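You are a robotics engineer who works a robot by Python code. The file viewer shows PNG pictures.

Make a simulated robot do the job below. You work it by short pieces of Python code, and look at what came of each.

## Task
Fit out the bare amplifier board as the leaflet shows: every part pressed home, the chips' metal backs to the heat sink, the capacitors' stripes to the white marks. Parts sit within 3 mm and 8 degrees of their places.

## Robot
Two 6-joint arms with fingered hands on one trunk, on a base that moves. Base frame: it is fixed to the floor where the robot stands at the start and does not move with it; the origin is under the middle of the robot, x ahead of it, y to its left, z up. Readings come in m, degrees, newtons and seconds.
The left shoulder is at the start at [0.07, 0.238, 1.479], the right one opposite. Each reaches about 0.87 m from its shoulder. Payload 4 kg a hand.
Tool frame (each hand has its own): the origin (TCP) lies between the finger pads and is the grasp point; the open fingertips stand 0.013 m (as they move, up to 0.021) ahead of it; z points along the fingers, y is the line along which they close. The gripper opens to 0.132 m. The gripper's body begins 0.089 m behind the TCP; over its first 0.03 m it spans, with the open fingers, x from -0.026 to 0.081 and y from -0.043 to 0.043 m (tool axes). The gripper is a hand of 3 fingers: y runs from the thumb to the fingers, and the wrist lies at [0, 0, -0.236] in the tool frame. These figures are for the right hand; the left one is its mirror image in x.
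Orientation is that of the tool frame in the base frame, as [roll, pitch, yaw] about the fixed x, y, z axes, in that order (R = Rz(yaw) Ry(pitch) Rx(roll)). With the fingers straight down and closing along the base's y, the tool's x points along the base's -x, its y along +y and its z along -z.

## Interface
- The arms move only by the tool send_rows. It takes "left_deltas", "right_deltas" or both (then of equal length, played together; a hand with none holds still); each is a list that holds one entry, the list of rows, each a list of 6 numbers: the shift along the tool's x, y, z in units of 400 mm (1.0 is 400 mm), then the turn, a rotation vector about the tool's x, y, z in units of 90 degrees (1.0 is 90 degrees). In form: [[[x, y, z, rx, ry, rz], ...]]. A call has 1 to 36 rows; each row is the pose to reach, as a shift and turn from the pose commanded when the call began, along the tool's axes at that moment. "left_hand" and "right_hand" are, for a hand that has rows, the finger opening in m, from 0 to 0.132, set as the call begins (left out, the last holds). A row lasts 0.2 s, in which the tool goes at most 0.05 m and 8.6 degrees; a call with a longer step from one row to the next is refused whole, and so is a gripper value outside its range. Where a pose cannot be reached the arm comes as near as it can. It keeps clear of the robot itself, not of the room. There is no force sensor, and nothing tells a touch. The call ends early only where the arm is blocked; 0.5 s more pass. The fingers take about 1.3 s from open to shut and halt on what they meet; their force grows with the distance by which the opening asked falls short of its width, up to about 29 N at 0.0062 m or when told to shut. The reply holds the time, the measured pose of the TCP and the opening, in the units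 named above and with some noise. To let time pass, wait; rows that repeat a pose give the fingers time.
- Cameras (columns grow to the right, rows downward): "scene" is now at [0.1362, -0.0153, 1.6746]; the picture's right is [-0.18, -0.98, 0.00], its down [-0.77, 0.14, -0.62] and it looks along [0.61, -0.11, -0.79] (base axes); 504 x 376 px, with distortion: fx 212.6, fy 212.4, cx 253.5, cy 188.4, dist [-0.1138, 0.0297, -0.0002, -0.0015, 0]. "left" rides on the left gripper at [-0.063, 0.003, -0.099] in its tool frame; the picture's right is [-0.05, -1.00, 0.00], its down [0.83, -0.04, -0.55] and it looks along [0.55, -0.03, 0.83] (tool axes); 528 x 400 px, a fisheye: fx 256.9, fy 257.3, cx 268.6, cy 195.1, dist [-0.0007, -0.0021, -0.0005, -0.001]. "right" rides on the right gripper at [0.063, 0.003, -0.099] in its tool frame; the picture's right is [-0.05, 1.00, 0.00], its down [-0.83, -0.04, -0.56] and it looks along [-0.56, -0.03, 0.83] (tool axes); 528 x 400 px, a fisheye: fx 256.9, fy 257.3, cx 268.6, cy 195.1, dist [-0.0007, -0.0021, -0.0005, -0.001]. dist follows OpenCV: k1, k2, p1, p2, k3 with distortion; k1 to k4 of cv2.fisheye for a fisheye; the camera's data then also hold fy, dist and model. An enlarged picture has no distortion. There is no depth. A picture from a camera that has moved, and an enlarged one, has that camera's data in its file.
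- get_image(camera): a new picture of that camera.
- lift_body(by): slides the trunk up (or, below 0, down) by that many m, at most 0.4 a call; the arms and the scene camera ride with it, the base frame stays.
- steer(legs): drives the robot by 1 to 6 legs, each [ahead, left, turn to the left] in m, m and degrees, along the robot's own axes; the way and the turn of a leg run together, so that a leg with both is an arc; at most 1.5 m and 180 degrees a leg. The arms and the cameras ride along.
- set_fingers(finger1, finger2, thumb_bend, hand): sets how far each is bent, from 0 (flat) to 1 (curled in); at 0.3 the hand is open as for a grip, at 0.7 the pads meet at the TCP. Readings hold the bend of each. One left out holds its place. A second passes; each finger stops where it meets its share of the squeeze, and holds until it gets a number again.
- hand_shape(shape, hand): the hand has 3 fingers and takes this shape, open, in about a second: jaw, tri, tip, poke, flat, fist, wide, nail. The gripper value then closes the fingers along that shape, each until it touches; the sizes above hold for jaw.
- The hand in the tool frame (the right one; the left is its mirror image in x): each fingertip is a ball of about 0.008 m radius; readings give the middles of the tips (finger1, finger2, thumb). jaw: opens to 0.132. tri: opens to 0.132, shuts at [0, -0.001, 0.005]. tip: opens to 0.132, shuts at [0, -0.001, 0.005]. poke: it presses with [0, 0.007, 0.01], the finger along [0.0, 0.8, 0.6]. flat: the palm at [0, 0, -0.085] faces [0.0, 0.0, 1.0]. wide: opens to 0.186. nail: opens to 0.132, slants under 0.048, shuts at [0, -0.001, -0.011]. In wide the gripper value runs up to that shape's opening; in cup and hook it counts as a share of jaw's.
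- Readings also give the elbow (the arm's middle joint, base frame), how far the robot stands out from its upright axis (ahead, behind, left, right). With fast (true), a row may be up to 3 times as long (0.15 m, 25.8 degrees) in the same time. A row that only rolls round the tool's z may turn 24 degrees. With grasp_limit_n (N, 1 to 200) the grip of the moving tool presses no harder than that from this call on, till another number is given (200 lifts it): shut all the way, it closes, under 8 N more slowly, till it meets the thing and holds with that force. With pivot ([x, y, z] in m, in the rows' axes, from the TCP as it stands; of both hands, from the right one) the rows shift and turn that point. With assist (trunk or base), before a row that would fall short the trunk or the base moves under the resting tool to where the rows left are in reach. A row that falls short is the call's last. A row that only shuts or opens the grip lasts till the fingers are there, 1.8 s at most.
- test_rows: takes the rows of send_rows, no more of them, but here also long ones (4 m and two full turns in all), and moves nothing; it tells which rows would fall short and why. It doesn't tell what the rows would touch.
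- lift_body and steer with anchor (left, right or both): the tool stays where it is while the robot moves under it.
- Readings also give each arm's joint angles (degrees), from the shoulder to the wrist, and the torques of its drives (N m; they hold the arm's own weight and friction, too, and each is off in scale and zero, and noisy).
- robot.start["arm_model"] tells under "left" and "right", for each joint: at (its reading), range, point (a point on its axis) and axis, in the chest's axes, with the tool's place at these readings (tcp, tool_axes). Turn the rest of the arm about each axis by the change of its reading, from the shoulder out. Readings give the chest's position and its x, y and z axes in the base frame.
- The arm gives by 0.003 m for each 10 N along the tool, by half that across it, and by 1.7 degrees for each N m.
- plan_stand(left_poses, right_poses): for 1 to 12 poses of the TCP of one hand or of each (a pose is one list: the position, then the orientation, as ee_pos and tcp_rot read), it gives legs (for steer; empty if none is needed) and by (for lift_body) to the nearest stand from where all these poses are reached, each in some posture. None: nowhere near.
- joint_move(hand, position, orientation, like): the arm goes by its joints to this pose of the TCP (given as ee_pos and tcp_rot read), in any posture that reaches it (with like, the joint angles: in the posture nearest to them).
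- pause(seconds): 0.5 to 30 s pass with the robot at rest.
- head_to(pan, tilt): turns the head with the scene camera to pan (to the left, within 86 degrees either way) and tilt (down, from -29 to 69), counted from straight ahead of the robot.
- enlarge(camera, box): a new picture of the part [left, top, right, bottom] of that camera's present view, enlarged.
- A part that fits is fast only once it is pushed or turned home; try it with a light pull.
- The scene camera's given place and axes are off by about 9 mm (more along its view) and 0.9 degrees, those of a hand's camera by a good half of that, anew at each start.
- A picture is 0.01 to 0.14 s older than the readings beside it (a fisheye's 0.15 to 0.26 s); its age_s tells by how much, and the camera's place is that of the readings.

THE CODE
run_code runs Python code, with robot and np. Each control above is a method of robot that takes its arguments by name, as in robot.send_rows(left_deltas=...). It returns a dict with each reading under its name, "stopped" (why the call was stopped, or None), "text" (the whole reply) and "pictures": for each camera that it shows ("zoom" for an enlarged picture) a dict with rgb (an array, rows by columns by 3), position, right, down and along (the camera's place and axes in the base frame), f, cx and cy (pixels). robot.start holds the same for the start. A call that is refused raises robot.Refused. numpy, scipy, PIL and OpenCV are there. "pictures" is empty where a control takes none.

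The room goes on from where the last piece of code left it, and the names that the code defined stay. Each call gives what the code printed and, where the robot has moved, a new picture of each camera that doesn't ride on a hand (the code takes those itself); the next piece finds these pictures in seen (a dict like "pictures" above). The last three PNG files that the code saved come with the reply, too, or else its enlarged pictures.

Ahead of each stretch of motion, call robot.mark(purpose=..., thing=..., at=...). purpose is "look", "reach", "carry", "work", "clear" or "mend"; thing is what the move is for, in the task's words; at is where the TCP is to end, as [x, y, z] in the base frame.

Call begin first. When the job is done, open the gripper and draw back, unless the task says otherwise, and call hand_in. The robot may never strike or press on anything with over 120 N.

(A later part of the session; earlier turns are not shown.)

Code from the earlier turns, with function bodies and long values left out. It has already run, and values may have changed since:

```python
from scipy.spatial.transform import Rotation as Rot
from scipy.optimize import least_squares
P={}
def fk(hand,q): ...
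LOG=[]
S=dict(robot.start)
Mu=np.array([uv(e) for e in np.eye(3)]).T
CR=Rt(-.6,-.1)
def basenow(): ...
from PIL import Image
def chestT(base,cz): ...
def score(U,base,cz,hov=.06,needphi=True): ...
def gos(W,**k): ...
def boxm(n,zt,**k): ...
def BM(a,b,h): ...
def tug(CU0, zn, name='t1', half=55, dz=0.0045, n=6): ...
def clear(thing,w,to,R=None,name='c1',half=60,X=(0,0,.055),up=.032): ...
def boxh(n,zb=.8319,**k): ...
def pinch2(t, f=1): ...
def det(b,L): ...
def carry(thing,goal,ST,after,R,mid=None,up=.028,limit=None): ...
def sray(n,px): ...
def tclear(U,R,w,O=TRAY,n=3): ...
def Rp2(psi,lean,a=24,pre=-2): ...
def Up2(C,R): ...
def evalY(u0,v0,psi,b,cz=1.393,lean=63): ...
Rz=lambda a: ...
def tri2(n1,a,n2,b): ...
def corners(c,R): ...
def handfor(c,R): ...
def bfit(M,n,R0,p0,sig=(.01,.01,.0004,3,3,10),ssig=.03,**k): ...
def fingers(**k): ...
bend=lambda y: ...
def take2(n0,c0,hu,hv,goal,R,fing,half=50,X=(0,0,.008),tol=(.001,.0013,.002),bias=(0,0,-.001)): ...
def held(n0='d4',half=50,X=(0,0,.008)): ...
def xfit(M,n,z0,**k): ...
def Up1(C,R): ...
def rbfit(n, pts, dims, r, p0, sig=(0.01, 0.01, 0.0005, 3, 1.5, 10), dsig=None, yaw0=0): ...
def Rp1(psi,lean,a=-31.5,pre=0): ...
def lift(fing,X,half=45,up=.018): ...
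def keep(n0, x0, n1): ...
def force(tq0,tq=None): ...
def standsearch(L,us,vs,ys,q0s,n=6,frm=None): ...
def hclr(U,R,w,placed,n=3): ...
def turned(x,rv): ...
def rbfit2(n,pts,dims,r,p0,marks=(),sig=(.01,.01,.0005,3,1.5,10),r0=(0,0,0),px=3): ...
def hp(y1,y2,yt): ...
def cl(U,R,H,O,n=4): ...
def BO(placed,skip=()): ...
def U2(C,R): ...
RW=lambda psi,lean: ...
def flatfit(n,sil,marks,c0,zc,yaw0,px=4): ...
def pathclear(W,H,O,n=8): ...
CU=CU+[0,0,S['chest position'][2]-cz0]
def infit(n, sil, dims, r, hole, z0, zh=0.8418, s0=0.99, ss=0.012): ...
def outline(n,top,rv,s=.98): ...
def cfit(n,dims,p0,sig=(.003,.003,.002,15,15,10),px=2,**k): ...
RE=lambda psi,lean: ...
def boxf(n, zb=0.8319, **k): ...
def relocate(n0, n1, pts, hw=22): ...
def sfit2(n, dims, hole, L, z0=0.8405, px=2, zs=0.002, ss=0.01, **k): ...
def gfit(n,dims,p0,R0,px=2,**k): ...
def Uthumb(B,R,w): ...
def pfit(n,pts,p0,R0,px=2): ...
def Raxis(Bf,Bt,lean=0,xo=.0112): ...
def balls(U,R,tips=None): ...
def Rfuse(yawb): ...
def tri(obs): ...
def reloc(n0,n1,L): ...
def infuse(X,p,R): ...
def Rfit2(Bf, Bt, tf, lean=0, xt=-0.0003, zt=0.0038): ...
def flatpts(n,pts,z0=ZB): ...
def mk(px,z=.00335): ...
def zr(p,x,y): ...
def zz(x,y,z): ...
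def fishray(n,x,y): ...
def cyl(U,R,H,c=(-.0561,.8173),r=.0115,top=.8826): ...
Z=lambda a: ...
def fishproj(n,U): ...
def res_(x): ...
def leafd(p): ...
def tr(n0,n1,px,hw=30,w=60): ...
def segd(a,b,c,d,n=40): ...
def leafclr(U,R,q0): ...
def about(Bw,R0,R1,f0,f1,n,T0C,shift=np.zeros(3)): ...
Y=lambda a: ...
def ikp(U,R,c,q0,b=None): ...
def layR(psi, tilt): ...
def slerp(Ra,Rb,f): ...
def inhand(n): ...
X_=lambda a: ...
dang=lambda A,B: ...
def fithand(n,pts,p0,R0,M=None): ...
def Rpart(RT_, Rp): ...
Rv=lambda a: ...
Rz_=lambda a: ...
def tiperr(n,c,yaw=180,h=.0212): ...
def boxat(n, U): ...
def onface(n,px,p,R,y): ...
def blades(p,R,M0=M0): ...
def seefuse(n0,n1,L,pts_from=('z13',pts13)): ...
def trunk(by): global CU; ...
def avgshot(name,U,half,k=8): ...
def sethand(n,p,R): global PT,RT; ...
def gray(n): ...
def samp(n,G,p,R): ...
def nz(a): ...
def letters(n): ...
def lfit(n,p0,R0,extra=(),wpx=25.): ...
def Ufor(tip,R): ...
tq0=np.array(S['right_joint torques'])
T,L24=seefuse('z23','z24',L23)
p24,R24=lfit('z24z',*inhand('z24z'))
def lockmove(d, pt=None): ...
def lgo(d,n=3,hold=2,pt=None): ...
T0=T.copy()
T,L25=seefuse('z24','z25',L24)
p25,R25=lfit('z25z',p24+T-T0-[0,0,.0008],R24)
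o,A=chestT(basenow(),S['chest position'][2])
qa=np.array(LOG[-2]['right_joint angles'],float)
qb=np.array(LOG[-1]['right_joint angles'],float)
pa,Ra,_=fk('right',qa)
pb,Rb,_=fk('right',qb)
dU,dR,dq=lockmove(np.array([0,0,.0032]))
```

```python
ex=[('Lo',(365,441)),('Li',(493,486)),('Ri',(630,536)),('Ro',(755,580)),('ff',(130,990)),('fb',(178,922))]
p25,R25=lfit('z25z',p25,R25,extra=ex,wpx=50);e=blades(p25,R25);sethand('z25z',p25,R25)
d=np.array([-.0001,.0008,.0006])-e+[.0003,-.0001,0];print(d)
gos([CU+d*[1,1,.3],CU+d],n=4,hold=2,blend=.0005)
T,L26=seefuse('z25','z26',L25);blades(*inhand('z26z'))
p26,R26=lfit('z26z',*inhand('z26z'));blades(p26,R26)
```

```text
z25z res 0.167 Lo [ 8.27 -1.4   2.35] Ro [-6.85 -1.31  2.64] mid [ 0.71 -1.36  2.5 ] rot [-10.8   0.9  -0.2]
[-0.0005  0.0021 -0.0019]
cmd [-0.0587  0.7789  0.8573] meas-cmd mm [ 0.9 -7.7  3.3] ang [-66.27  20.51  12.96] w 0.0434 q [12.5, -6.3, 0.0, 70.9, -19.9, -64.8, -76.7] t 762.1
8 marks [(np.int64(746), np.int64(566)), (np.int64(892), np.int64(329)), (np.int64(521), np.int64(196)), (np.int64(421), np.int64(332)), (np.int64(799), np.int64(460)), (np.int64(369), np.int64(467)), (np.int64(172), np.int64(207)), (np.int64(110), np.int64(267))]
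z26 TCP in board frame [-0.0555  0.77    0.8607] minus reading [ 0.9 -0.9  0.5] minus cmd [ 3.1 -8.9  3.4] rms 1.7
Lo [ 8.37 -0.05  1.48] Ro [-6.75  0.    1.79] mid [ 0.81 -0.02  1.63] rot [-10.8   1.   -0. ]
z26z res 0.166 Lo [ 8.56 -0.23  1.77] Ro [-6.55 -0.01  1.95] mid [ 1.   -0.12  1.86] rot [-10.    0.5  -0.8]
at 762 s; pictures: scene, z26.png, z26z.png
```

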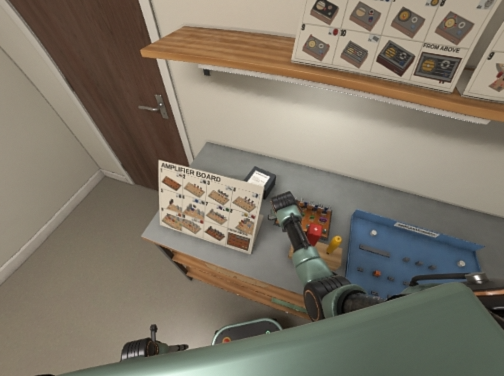

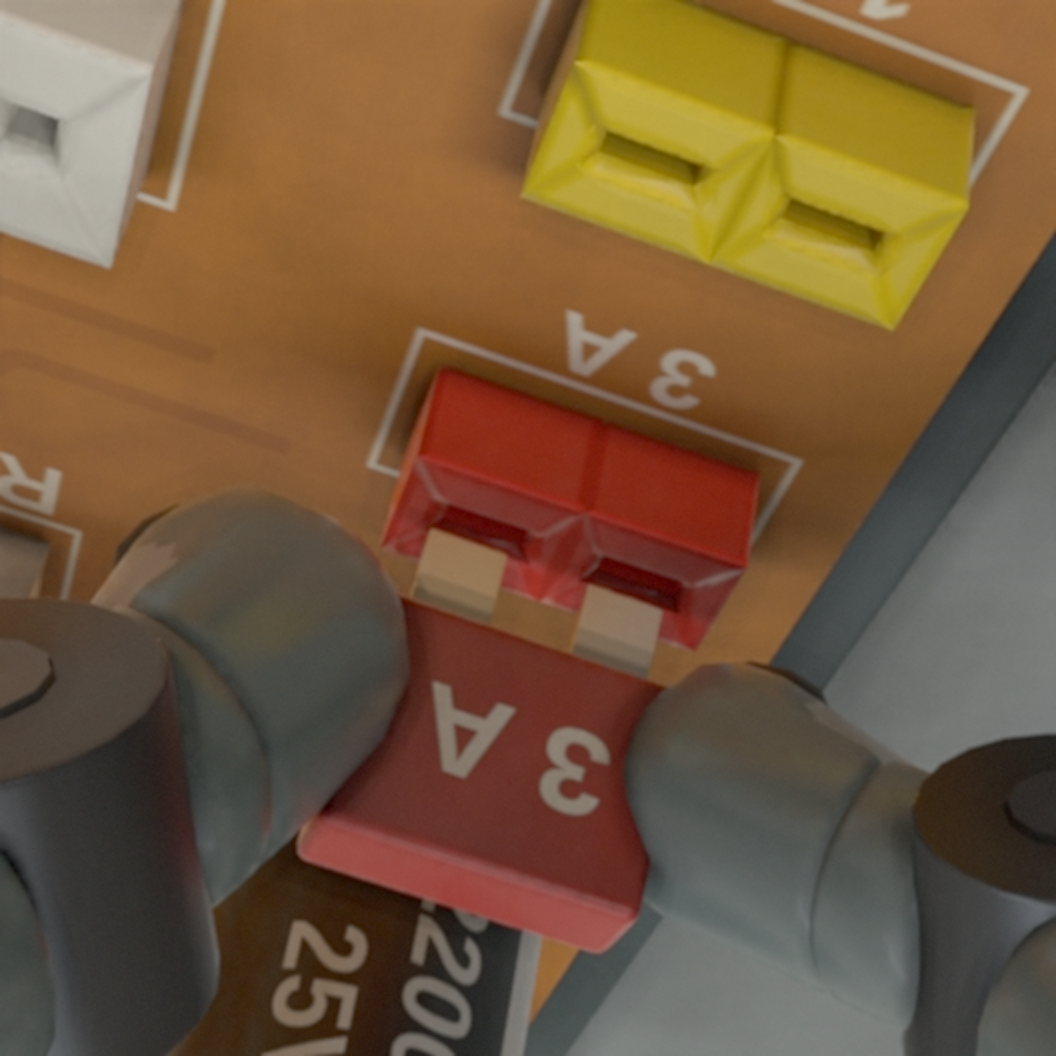

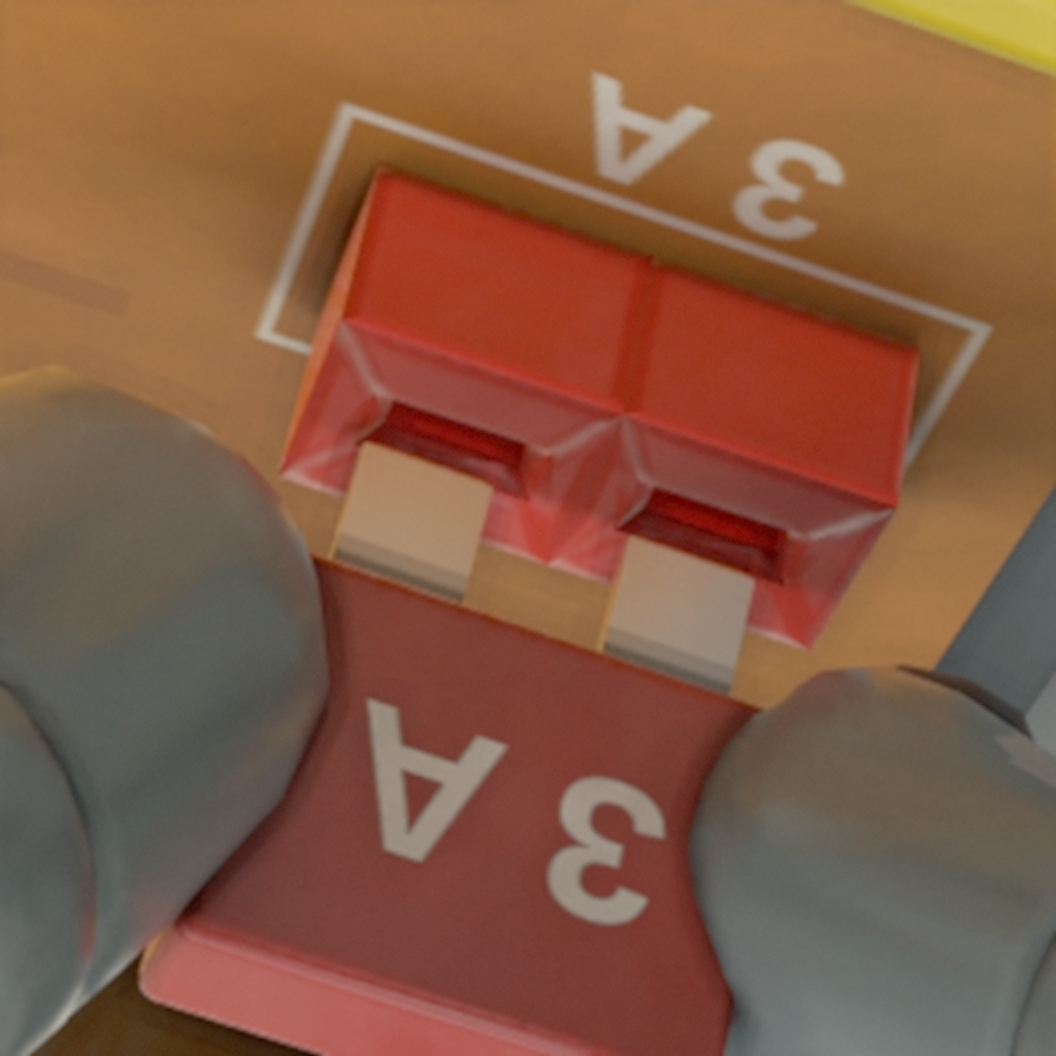

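```python
gos([CU+[0,-.0002,-.0012]],n=2,hold=1)
T,L27=seefuse('z26','z27',L26);blades(*inhand('z27z'))
p27,R27=lfit('z27z',*inhand('z27z'));blades(p27,R27)
```

```text
cmd [-0.0587  0.7787  0.8561] meas-cmd mm [-0.6 -6.6  2.2] ang [-66.33  20.54  12.93] w 0.0432 q [12.8, -6.3, 0.0, 70.2, -20.0, -64.4, -76.5] t 762.9
8 marks [(np.int64(737), np.int64(564)), (np.int64(884), np.int64(323)), (np.int64(508), np.int64(188)), (np.int64(409), np.int64(326)), (np.int64(791), np.int64(456)), (np.int64(357), np.int64(464)), (np.int64(156), np.int64(200)), (np.int64(92), np.int64(260))]
z27 TCP in board frame [-0.0564  0.7712  0.8595] minus reading [ 1.5 -0.7  1.7] minus cmd [ 2.2 -7.6  3.4] rms 1.9
Lo [7.48 1.13 0.35] Ro [-7.64  1.2   0.65] mid [-0.08  1.17  0.5 ] rot [-10.8   1.   -0.1]
z27z res 0.166 Lo [7.68 0.93 0.64] Ro [-7.43  1.2   0.79] mid [0.13 1.06 0.72] rot [-10.1   0.5  -0.9]
at 763 s; pictures: scene, z27.png, z27z.png
```

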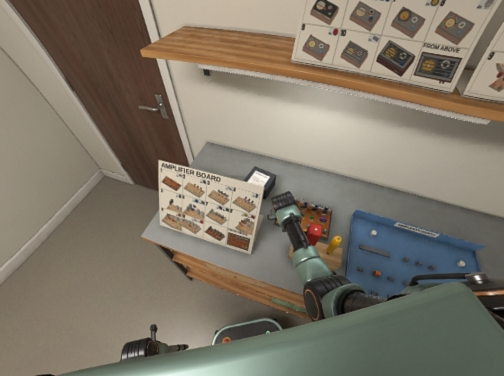

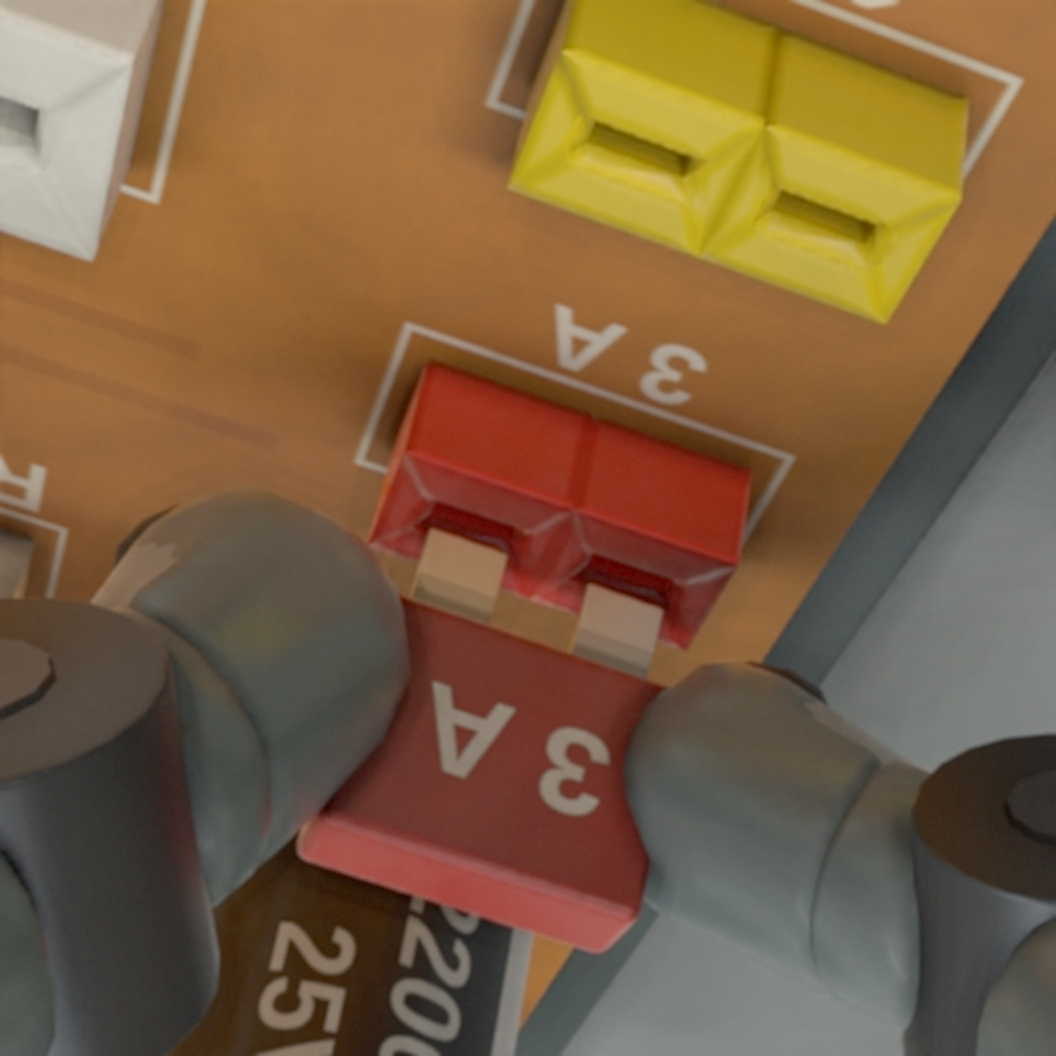

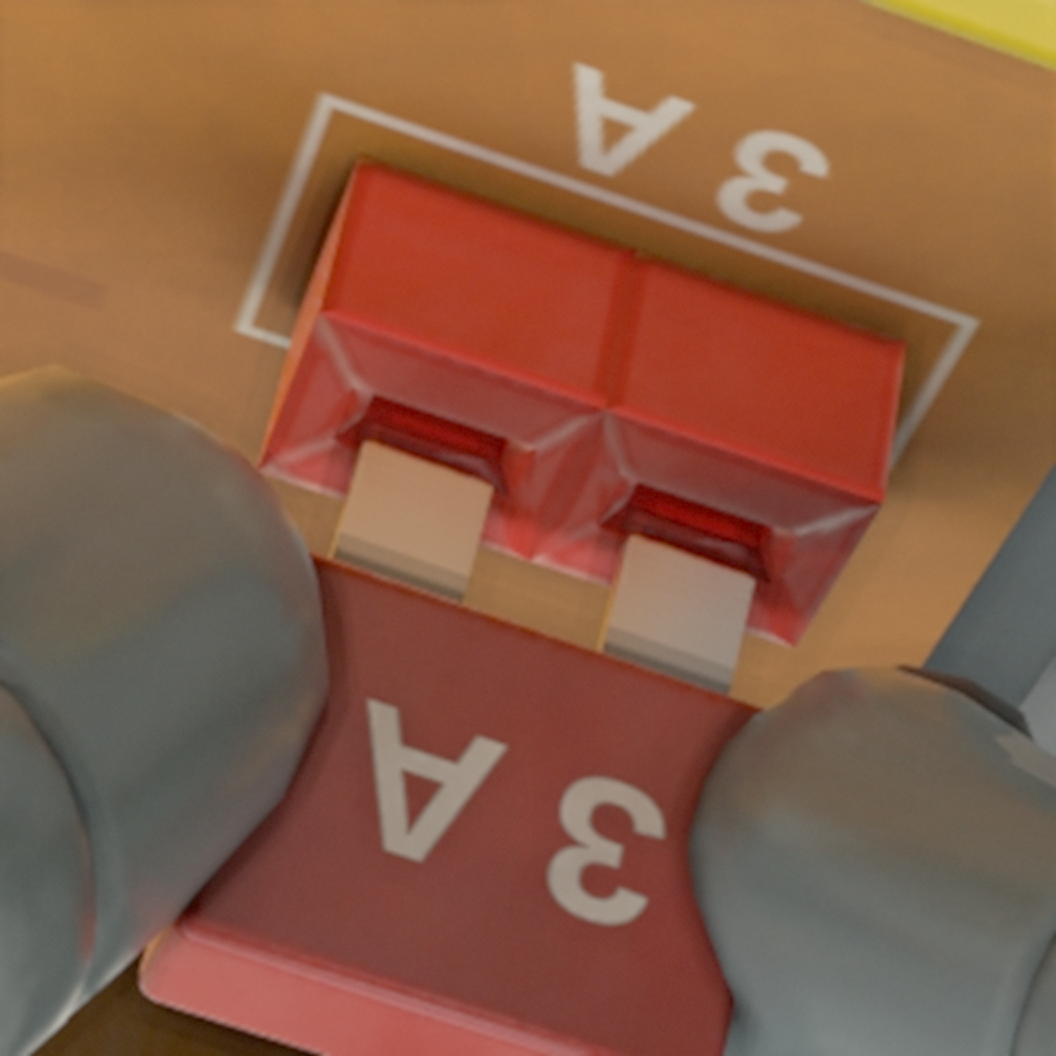

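```python
gos([CU+[0,-.0003,-.0021]],n=3,hold=1)
T,L28=seefuse('z27','z28',L27);blades(*inhand('z28z'))
p28,R28=lfit('z28z',*inhand('z28z'));blades(p28,R28);print(S['right_fingertips'],force(tq0))
```

```text
cmd [-0.0587  0.7784  0.854 ] meas-cmd mm [-1.  -6.1  3.3] ang [-66.31  20.54  12.89] w 0.0425 q [13.0, -6.3, 0.0, 69.6, -20.1, -64.0, -76.4] t 764.2
8 marks [(np.int64(726), np.int64(594)), (np.int64(873), np.int64(354)), (np.int64(492), np.int64(218)), (np.int64(394), np.int64(354)), (np.int64(781), np.int64(484)), (np.int64(342), np.int64(491)), (np.int64(137), np.int64(227)), (np.int64(71), np.int64(289))]
z28 TCP in board frame [-0.0569  0.7712  0.857 ] minus reading [ 1.5 -0.8  0. ] minus cmd [ 1.8 -7.3  3. ] rms 1.9
Lo [ 7.02  1.13 -2.23] Ro [-8.09  1.19 -1.93] mid [-0.53  1.16 -2.08] rot [-10.8   0.9  -0.1]
z28z res 0.141 Lo [7.18 1.39 0.5 ] Ro [-7.93  1.    0.17] mid [-0.38  1.19  0.33] rot [-8.4 -1.6  1.4]
[[0.0124, 0.0406, 0.005], [-0.0118, 0.0114, 0.0051], [0.0003, -0.0149, 0.0042]] [-0.7 -1.7  0.6]
at 764 s; pictures: scene, z28.png, z28z.png
```

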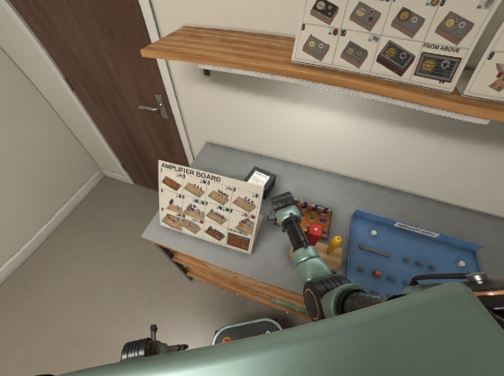

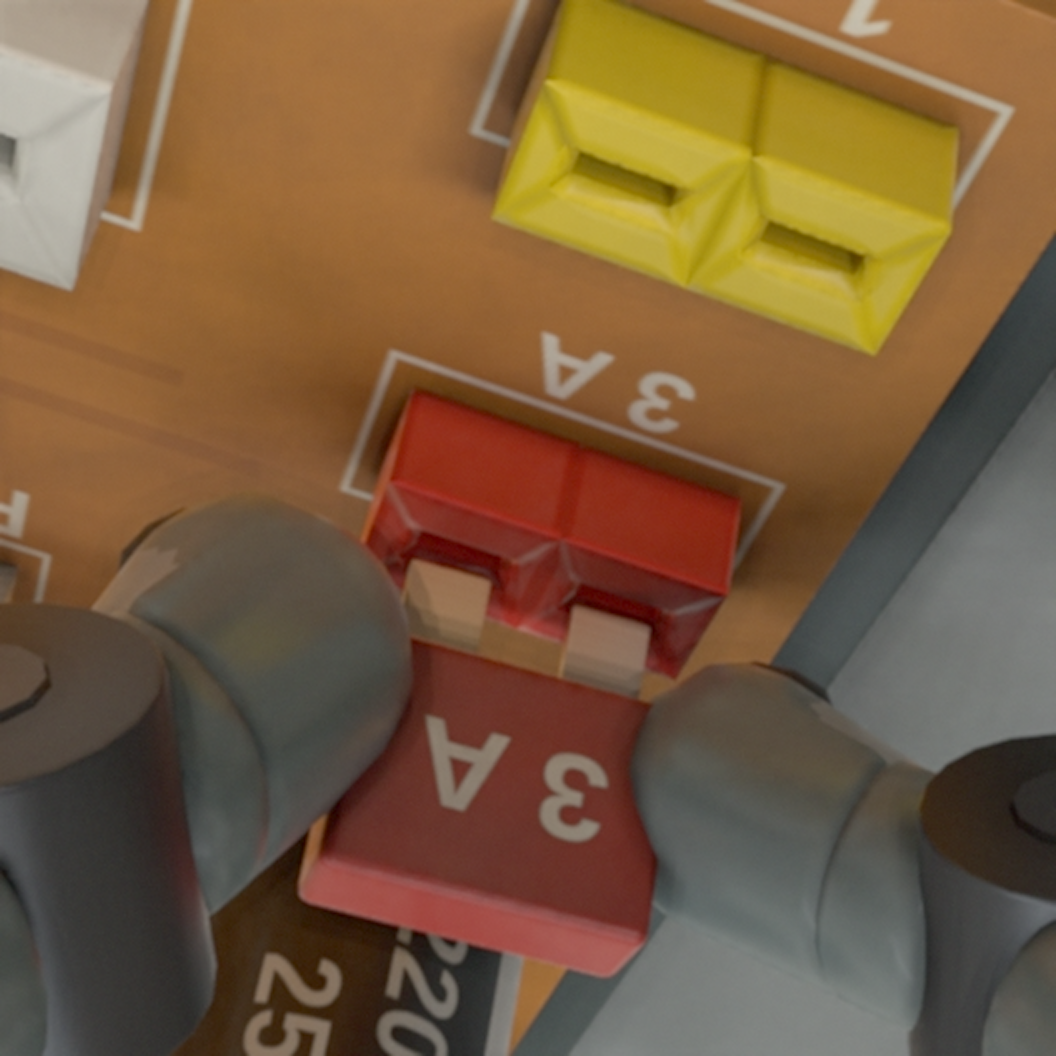

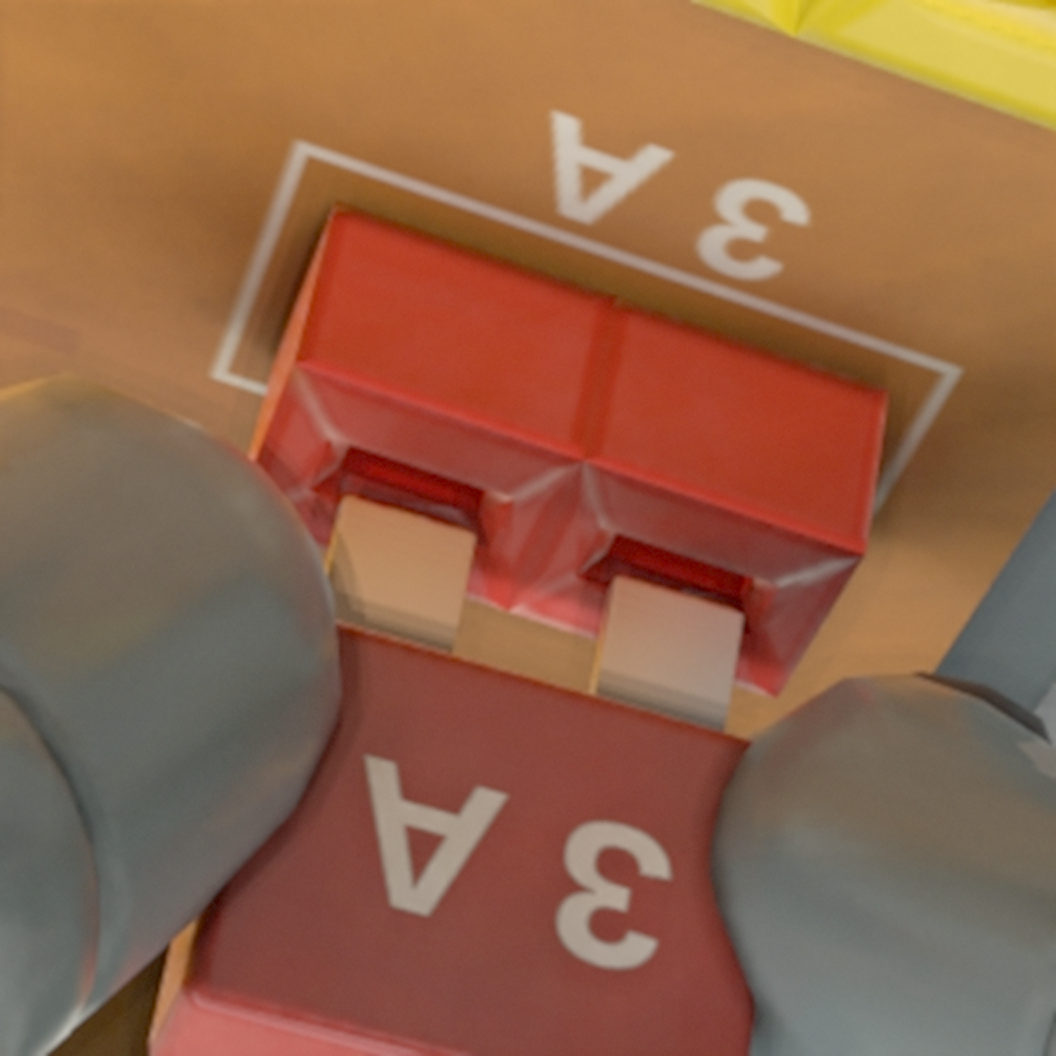

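```python
sethand('z28z',p28,R28);print(infuse(balls(T,P['z28']['CR']),p28,R28))
gos([CU+[.0003,-.0018,.0003]],n=3,hold=1)
T,L29=seefuse('z28','z29',L28);blades(*inhand('z29z'))
p29,R29=lfit('z29z',*inhand('z29z'));blades(p29,R29);print(S['right_fingertips'],force(tq0))
```

```text
[[ 31.9  31.  -27.2]
 [ 13.3   2.6 -10.2]
 [-15.6   4.7 -10.5]]
cmd [-0.0584  0.7766  0.8543] meas-cmd mm [ 0.  -6.3  2.8] ang [-66.36  20.52  12.92] w 0.0427 q [12.5, -6.4, 0.0, 70.2, -20.2, -64.2, -76.4] t 765.6
8 marks [(np.int64(719), np.int64(616)), (np.int64(861), np.int64(384)), (np.int64(486), np.int64(252)), (np.int64(390), np.int64(381)), (np.int64(772), np.int64(508)), (np.int64(340), np.int64(514)), (np.int64(137), np.int64(257)), (np.int64(72), np.int64(319))]
z29 TCP in board frame [-0.0565  0.7689  0.8571] minus reading [ 0.5 -1.2  0.4] minus cmd [ 1.9 -7.8  2.8] rms 1.7
Lo [ 7.56 -0.95  0.62] Ro [-7.55 -1.32  0.31] mid [ 0.   -1.13  0.47] rot [-8.4 -1.5  1.3]
z29z res 0.121 Lo [7.53 1.05 0.12] Ro [-7.59  0.85  0.24] mid [-0.03  0.95  0.18] rot [1.6 0.3 0.7]
[[0.0124, 0.0406, 0.005], [-0.0119, 0.0124, 0.0058], [0.0003, -0.0149, 0.0042]] [-0.3 -0.6 -0.2]
at 766 s; pictures: scene, z29.png, z29z.png
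```

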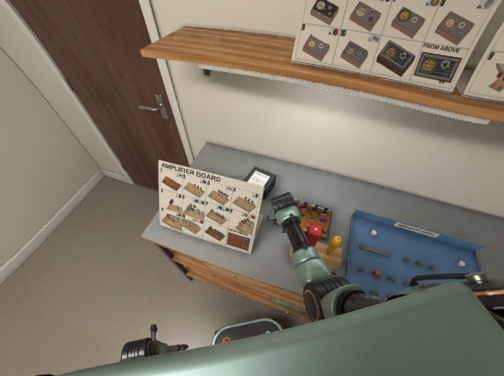

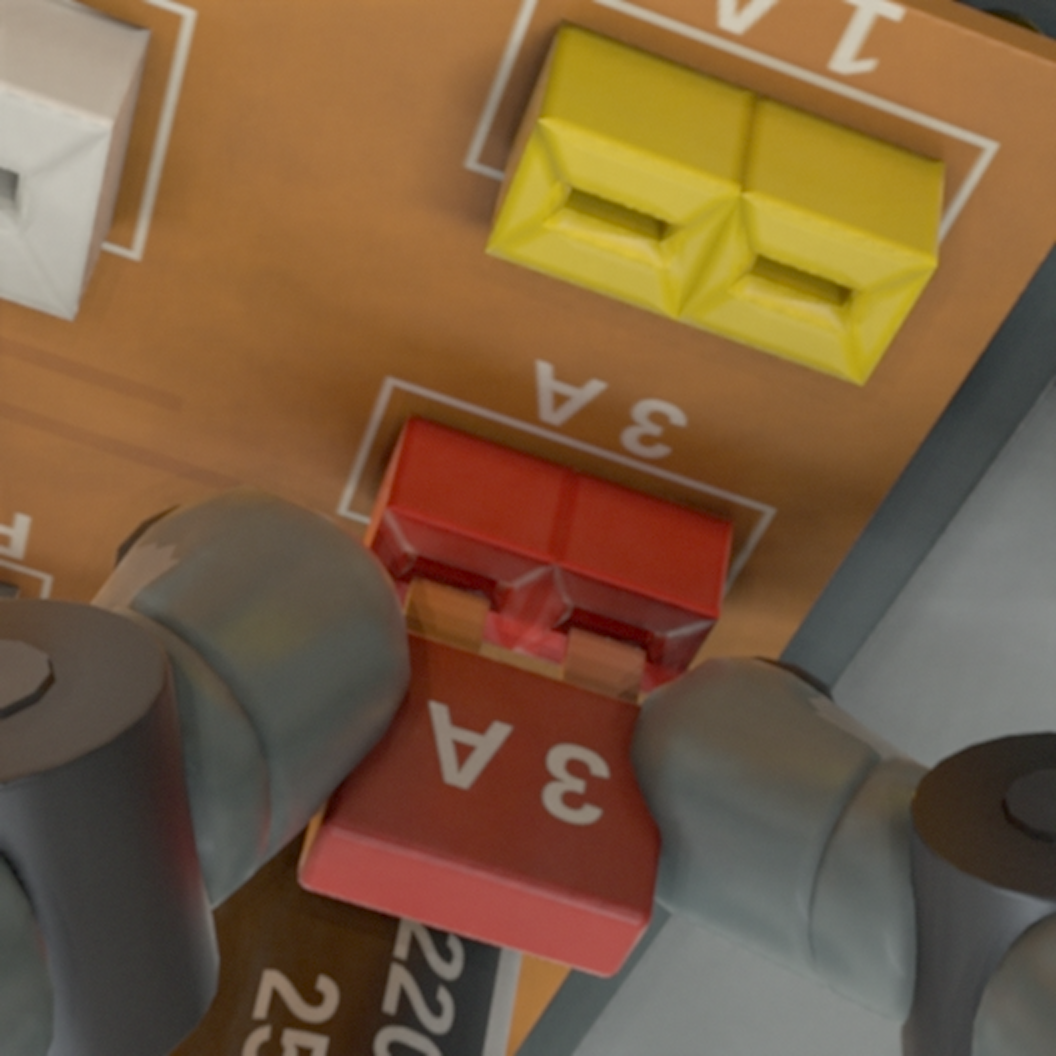

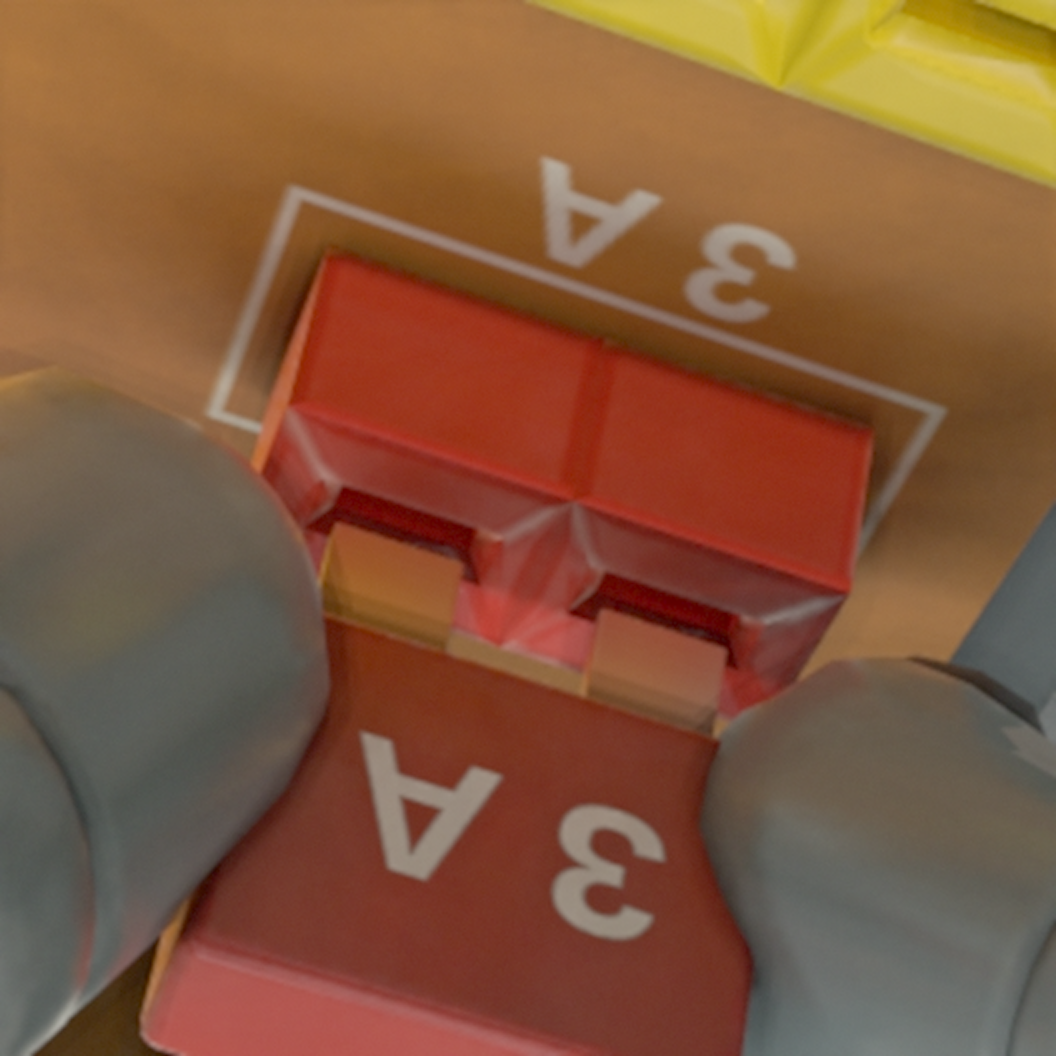

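```python
sethand('z29z',p29,R29)
gos([CU+[0,0,.0005],CU+[0,-.0009,.0005]],n=2,hold=1,blend=.0001)
T,L30=seefuse('z29','z30',L29);blades(*inhand('z30z'))
p30,R30=lfit('z30z',*inhand('z30z'));blades(p30,R30);print(S['right_fingertips'],force(tq0))
```

```text
cmd [-0.0584  0.7757  0.8548] meas-cmd mm [ 0.3 -6.8  2.5] ang [-66.29  20.5   12.9 ] w 0.0433 q [12.3, -6.5, 0.0, 70.6, -20.3, -64.4, -76.5] t 766.7
8 marks [(np.int64(715), np.int64(617)), (np.int64(854), np.int64(388)), (np.int64(483), np.int64(258)), (np.int64(389), np.int64(385)), (np.int64(767), np.int64(510)), (np.int64(339), np.int64(516)), (np.int64(138), np.int64(262)), (np.int64(74), np.int64(324))]
z30 TCP in board frame [-0.0565  0.7677  0.8579] minus reading [ 0.4 -1.   1. ] minus cmd [ 1.9 -8.   3.1] rms 1.7
Lo [ 7.57 -0.1   0.92] Ro [-7.54 -0.32  1.03] mid [ 0.02 -0.21  0.97] rot [1.6 0.2 0.8]
z30z res 0.104 Lo [7.45 0.27 0.94] Ro [-7.66 -0.06  1.03] mid [-0.1   0.11  0.99] rot [3.9 0.2 1.2]
[[0.0124, 0.0406, 0.005], [-0.0116, 0.0109, 0.0065], [-0.0002, -0.0159, 0.004]] [-1.  -0.6 -0.3]
at 767 s; pictures: scene, z30.png, z30z.png
```

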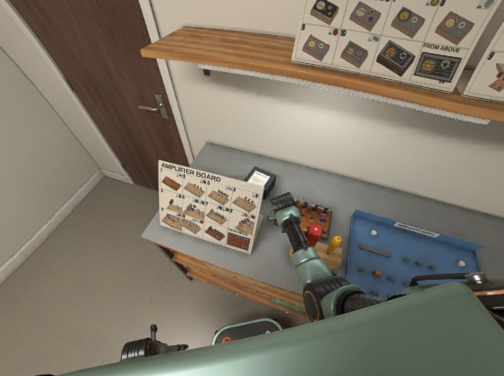

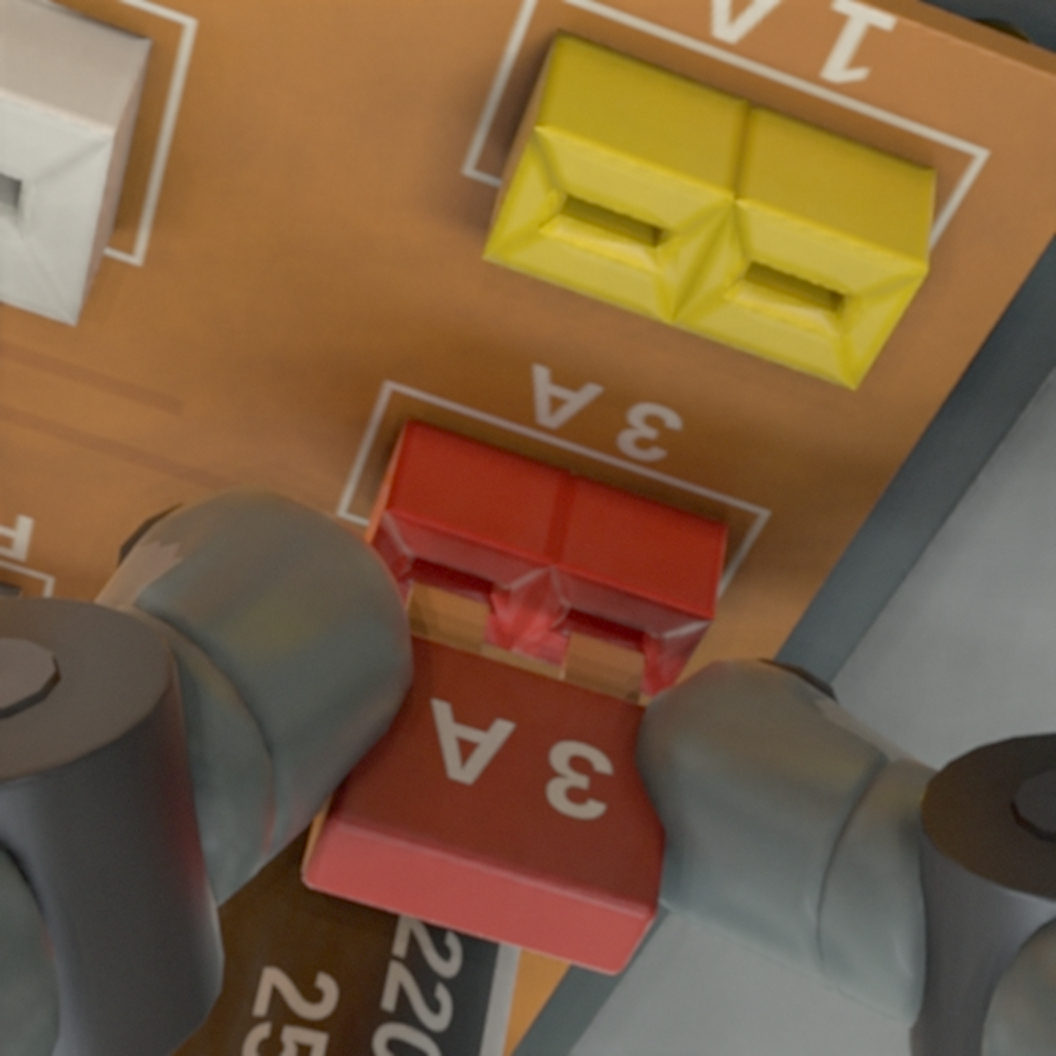

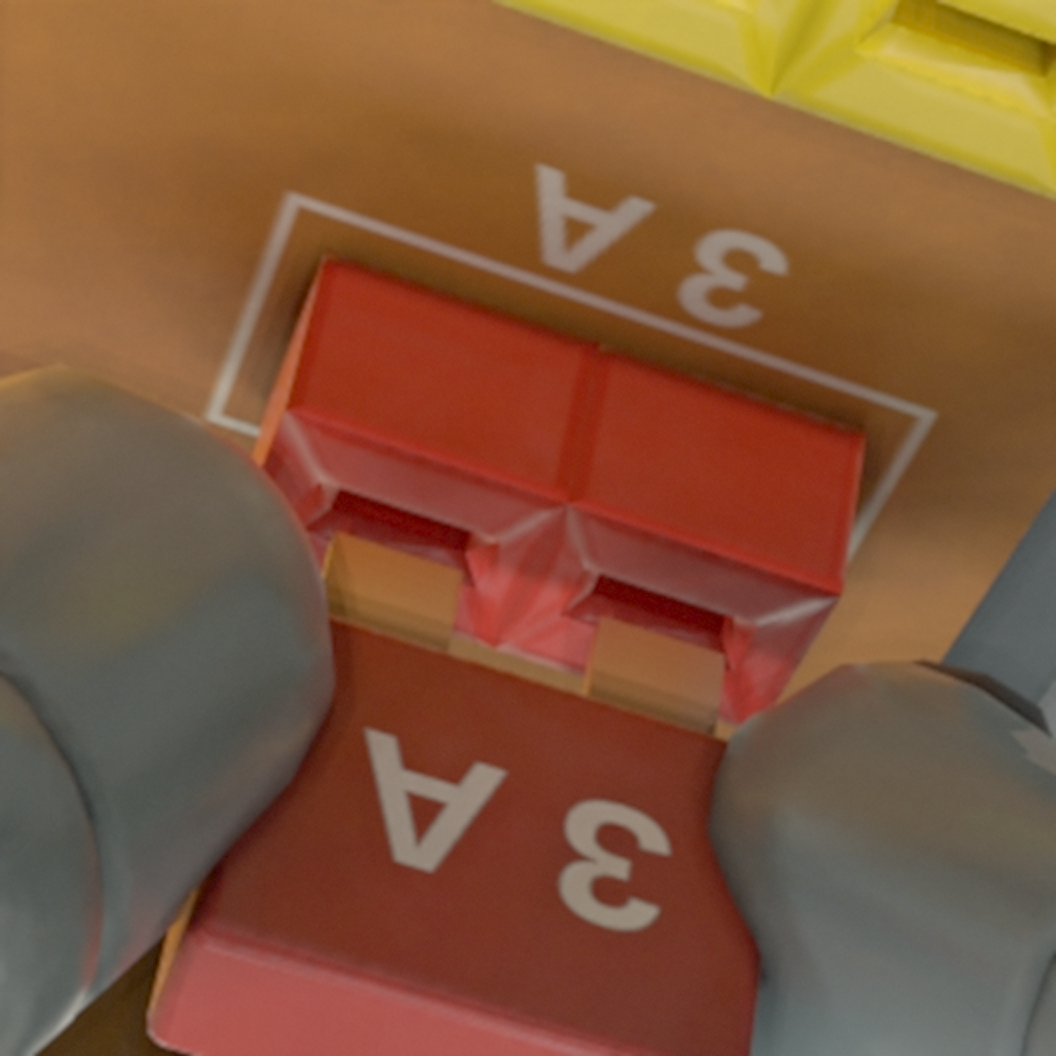

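```python
sethand('z30z',p30,R30)
gos([CU+[0.0001,0,-.0016]],n=3,hold=1)
T,L31=seefuse('z30','z31',L30);blades(*inhand('z31z'))
p31,R31=lfit('z31z',*inhand('z31z'));blades(p31,R31);print(S['right_fingertips'],force(tq0))
```

```text
cmd [-0.0583  0.7757  0.8532] meas-cmd mm [-0.8 -6.5  2.7] ang [-66.31  20.49  12.92] w 0.042 q [12.4, -6.5, 0.0, 70.2, -20.3, -64.0, -76.3] t 768.0
8 marks [(np.int64(705), np.int64(642)), (np.int64(845), np.int64(414)), (np.int64(470), np.int64(283)), (np.int64(377), np.int64(408)), (np.int64(758), np.int64(533)), (np.int64(332), np.int64(522)), (np.int64(123), np.int64(285)), (np.int64(58), np.int64(349))]
z31 TCP in board frame [-0.0568  0.7674  0.8562] minus reading [ 1.  -1.6  0.7] minus cmd [ 1.5 -8.4  3. ] rms 3.5
Lo [ 7.15 -0.07 -0.71] Ro [-7.97 -0.39 -0.62] mid [-0.41 -0.23 -0.66] rot [3.9 0.2 1.2]
z31z res 0.091 Lo [7.42 0.74 0.85] Ro [-7.69  0.52  0.44] mid [-0.14  0.63  0.65] rot [12.1 -1.7  1. ]
[[0.0124, 0.0406, 0.005], [-0.0121, 0.0119, 0.0053], [-0.0002, -0.0148, 0.0039]] [ 0.2 -0.9  0.3]
at 768 s; pictures: scene, z31.png, z31z.png
```

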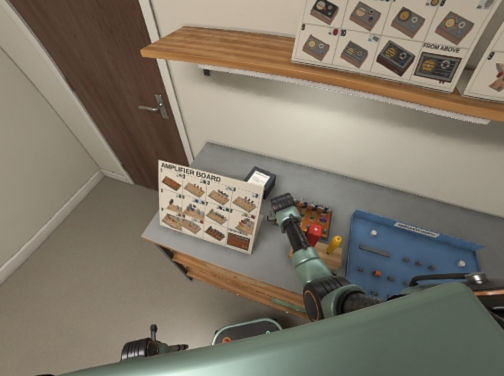

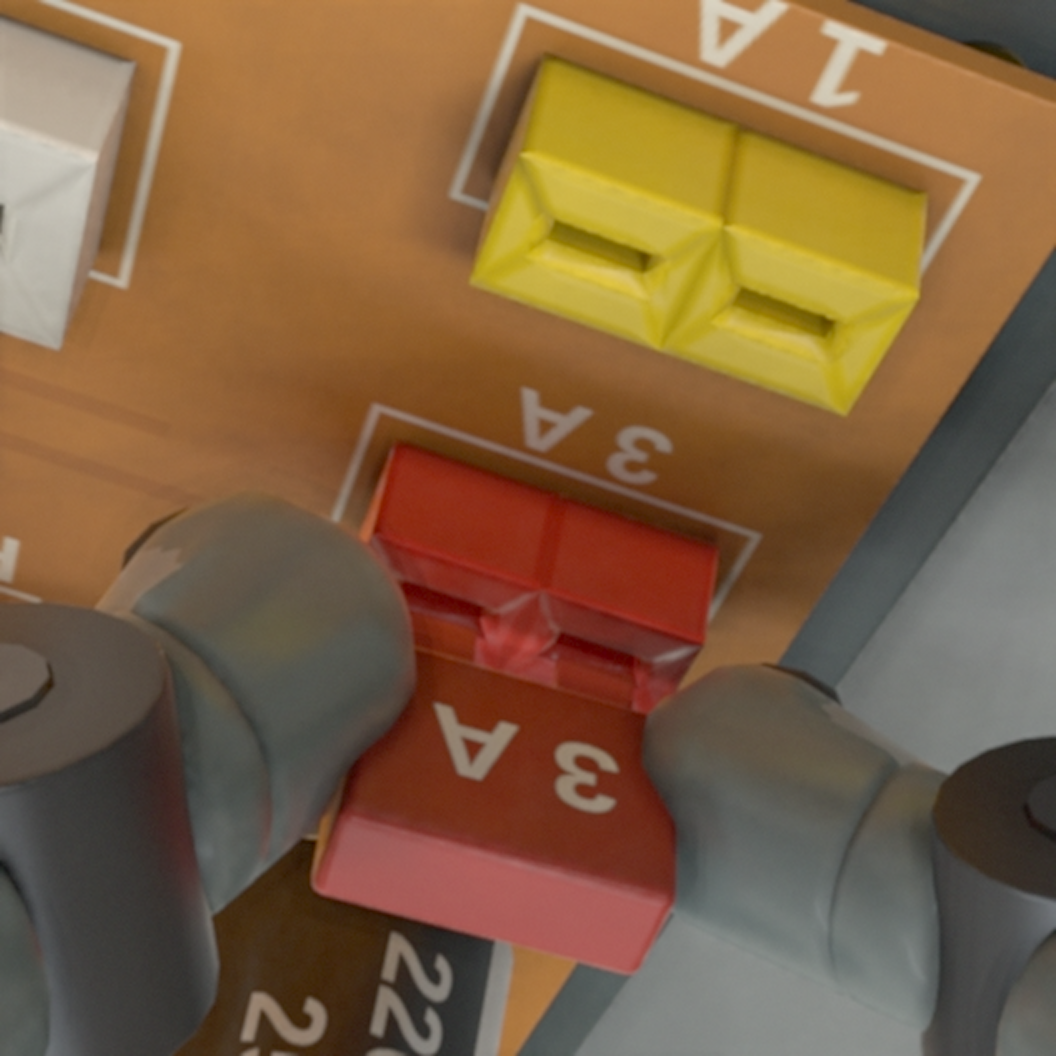

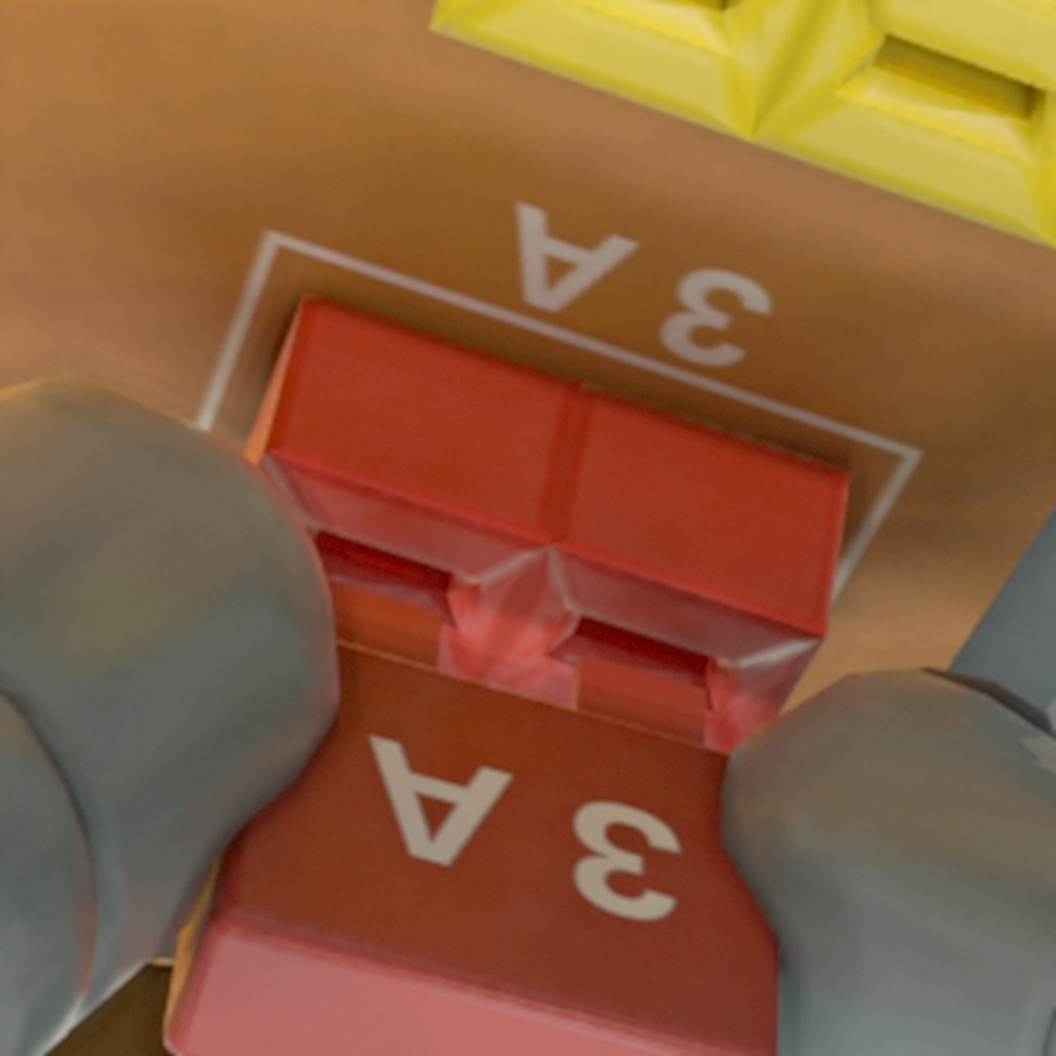

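```python
lst=sorted([(p['S']['clock'],n) for n,p in P.items() if 'S' in p and 'clock' in p['S']])
print([(c,n) for c,n in lst if 455<c<620])
```

```text
[(468.8, 'n8'), (472.2, 'n9'), (473.4, 'n10'), (475.6, 'c1'), (481.1, 'n1'), (482.6, 'n2'), (485.9, 'n3'), (490.2, 'n4'), (491.5, 'n5'), (491.5, 'n6'), (492.8, 'm0'), (492.8, 'm1'), (492.8, 'n7'), (498.5, 'm2'), (500.3, 'm3'), (501.6, 'm4'), (503.1, 'm5'), (504.9, 'm6'), (507.4, 'm7'), (508.6, 'm8'), (509.6, 'm9'), (510.9, 'm10'), (516.7, 'm11'), (518.2, 'm12'), (519.4, 'm13'), (523.3, 'm14'), (524.7, 'm15'), (527.4, 'm16'), (527.4, 'v'), (532.7, 'm17'), (534.2, 'm18'), (535.1, 'm19'), (536.4, 'm20'), (539.0, 'm21'), (541.7, 'm22'), (541.7, 'm23'), (544.6, 'm24'), (550.5, 'm25'), (554.3, 'c2'), (560.6, 'o1'), (562.4, 'o2'), (565.6, 'o3'), (573.0, 'o4'), (574.3, 'o5'), (576.4, 'o6'), (578.3, 'o7'), (581.8, 'o8'), (584.0, 'o9'), (585.4, 'o10'), (589.8, 'c3'), (596.3, 'q1'), (597.8, 'q2'), (598.5, 'd2'), (599.7, 'd3'), (600.9, 'q3'), (605.6, 'q4'), (607.1, 'q5'), (609.6, 'q6'), (609.6, 'q7'), (611.0, 'q8'), (611.0, 'q9'), (612.7, 'd4'), (612.7, 'q10'), (612.7, 'q11'), (613.5, 'q12'), (615.4, 'q13'), (618.9, 'q14')]
at 768 s; pictures: none, as the robot has not moved
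```

```python
def sheet(names,out,cols=3,sz=520):
    ims=[Image.fromarray(np.uint8(255*(np.asarray(P[n]['rgb'])/255.)**.7)).resize((sz,sz),Image.BICUBIC) for n in names]
    rows=(len(ims)+cols-1)//cols;W_=Image.new('RGB',(cols*sz,rows*sz))
    for i,im_ in enumerate(ims): W_.paste(im_,((i%cols)*sz,(i//cols)*sz))
    W_.save(out)
sheet(['m19','m20','m21','m22','m23','n8'],'a.png')
sheet(['q5','q6','q7','q8','q9','q10'],'b.png')
```

```text
at 768 s; pictures: a.png, b.png
```

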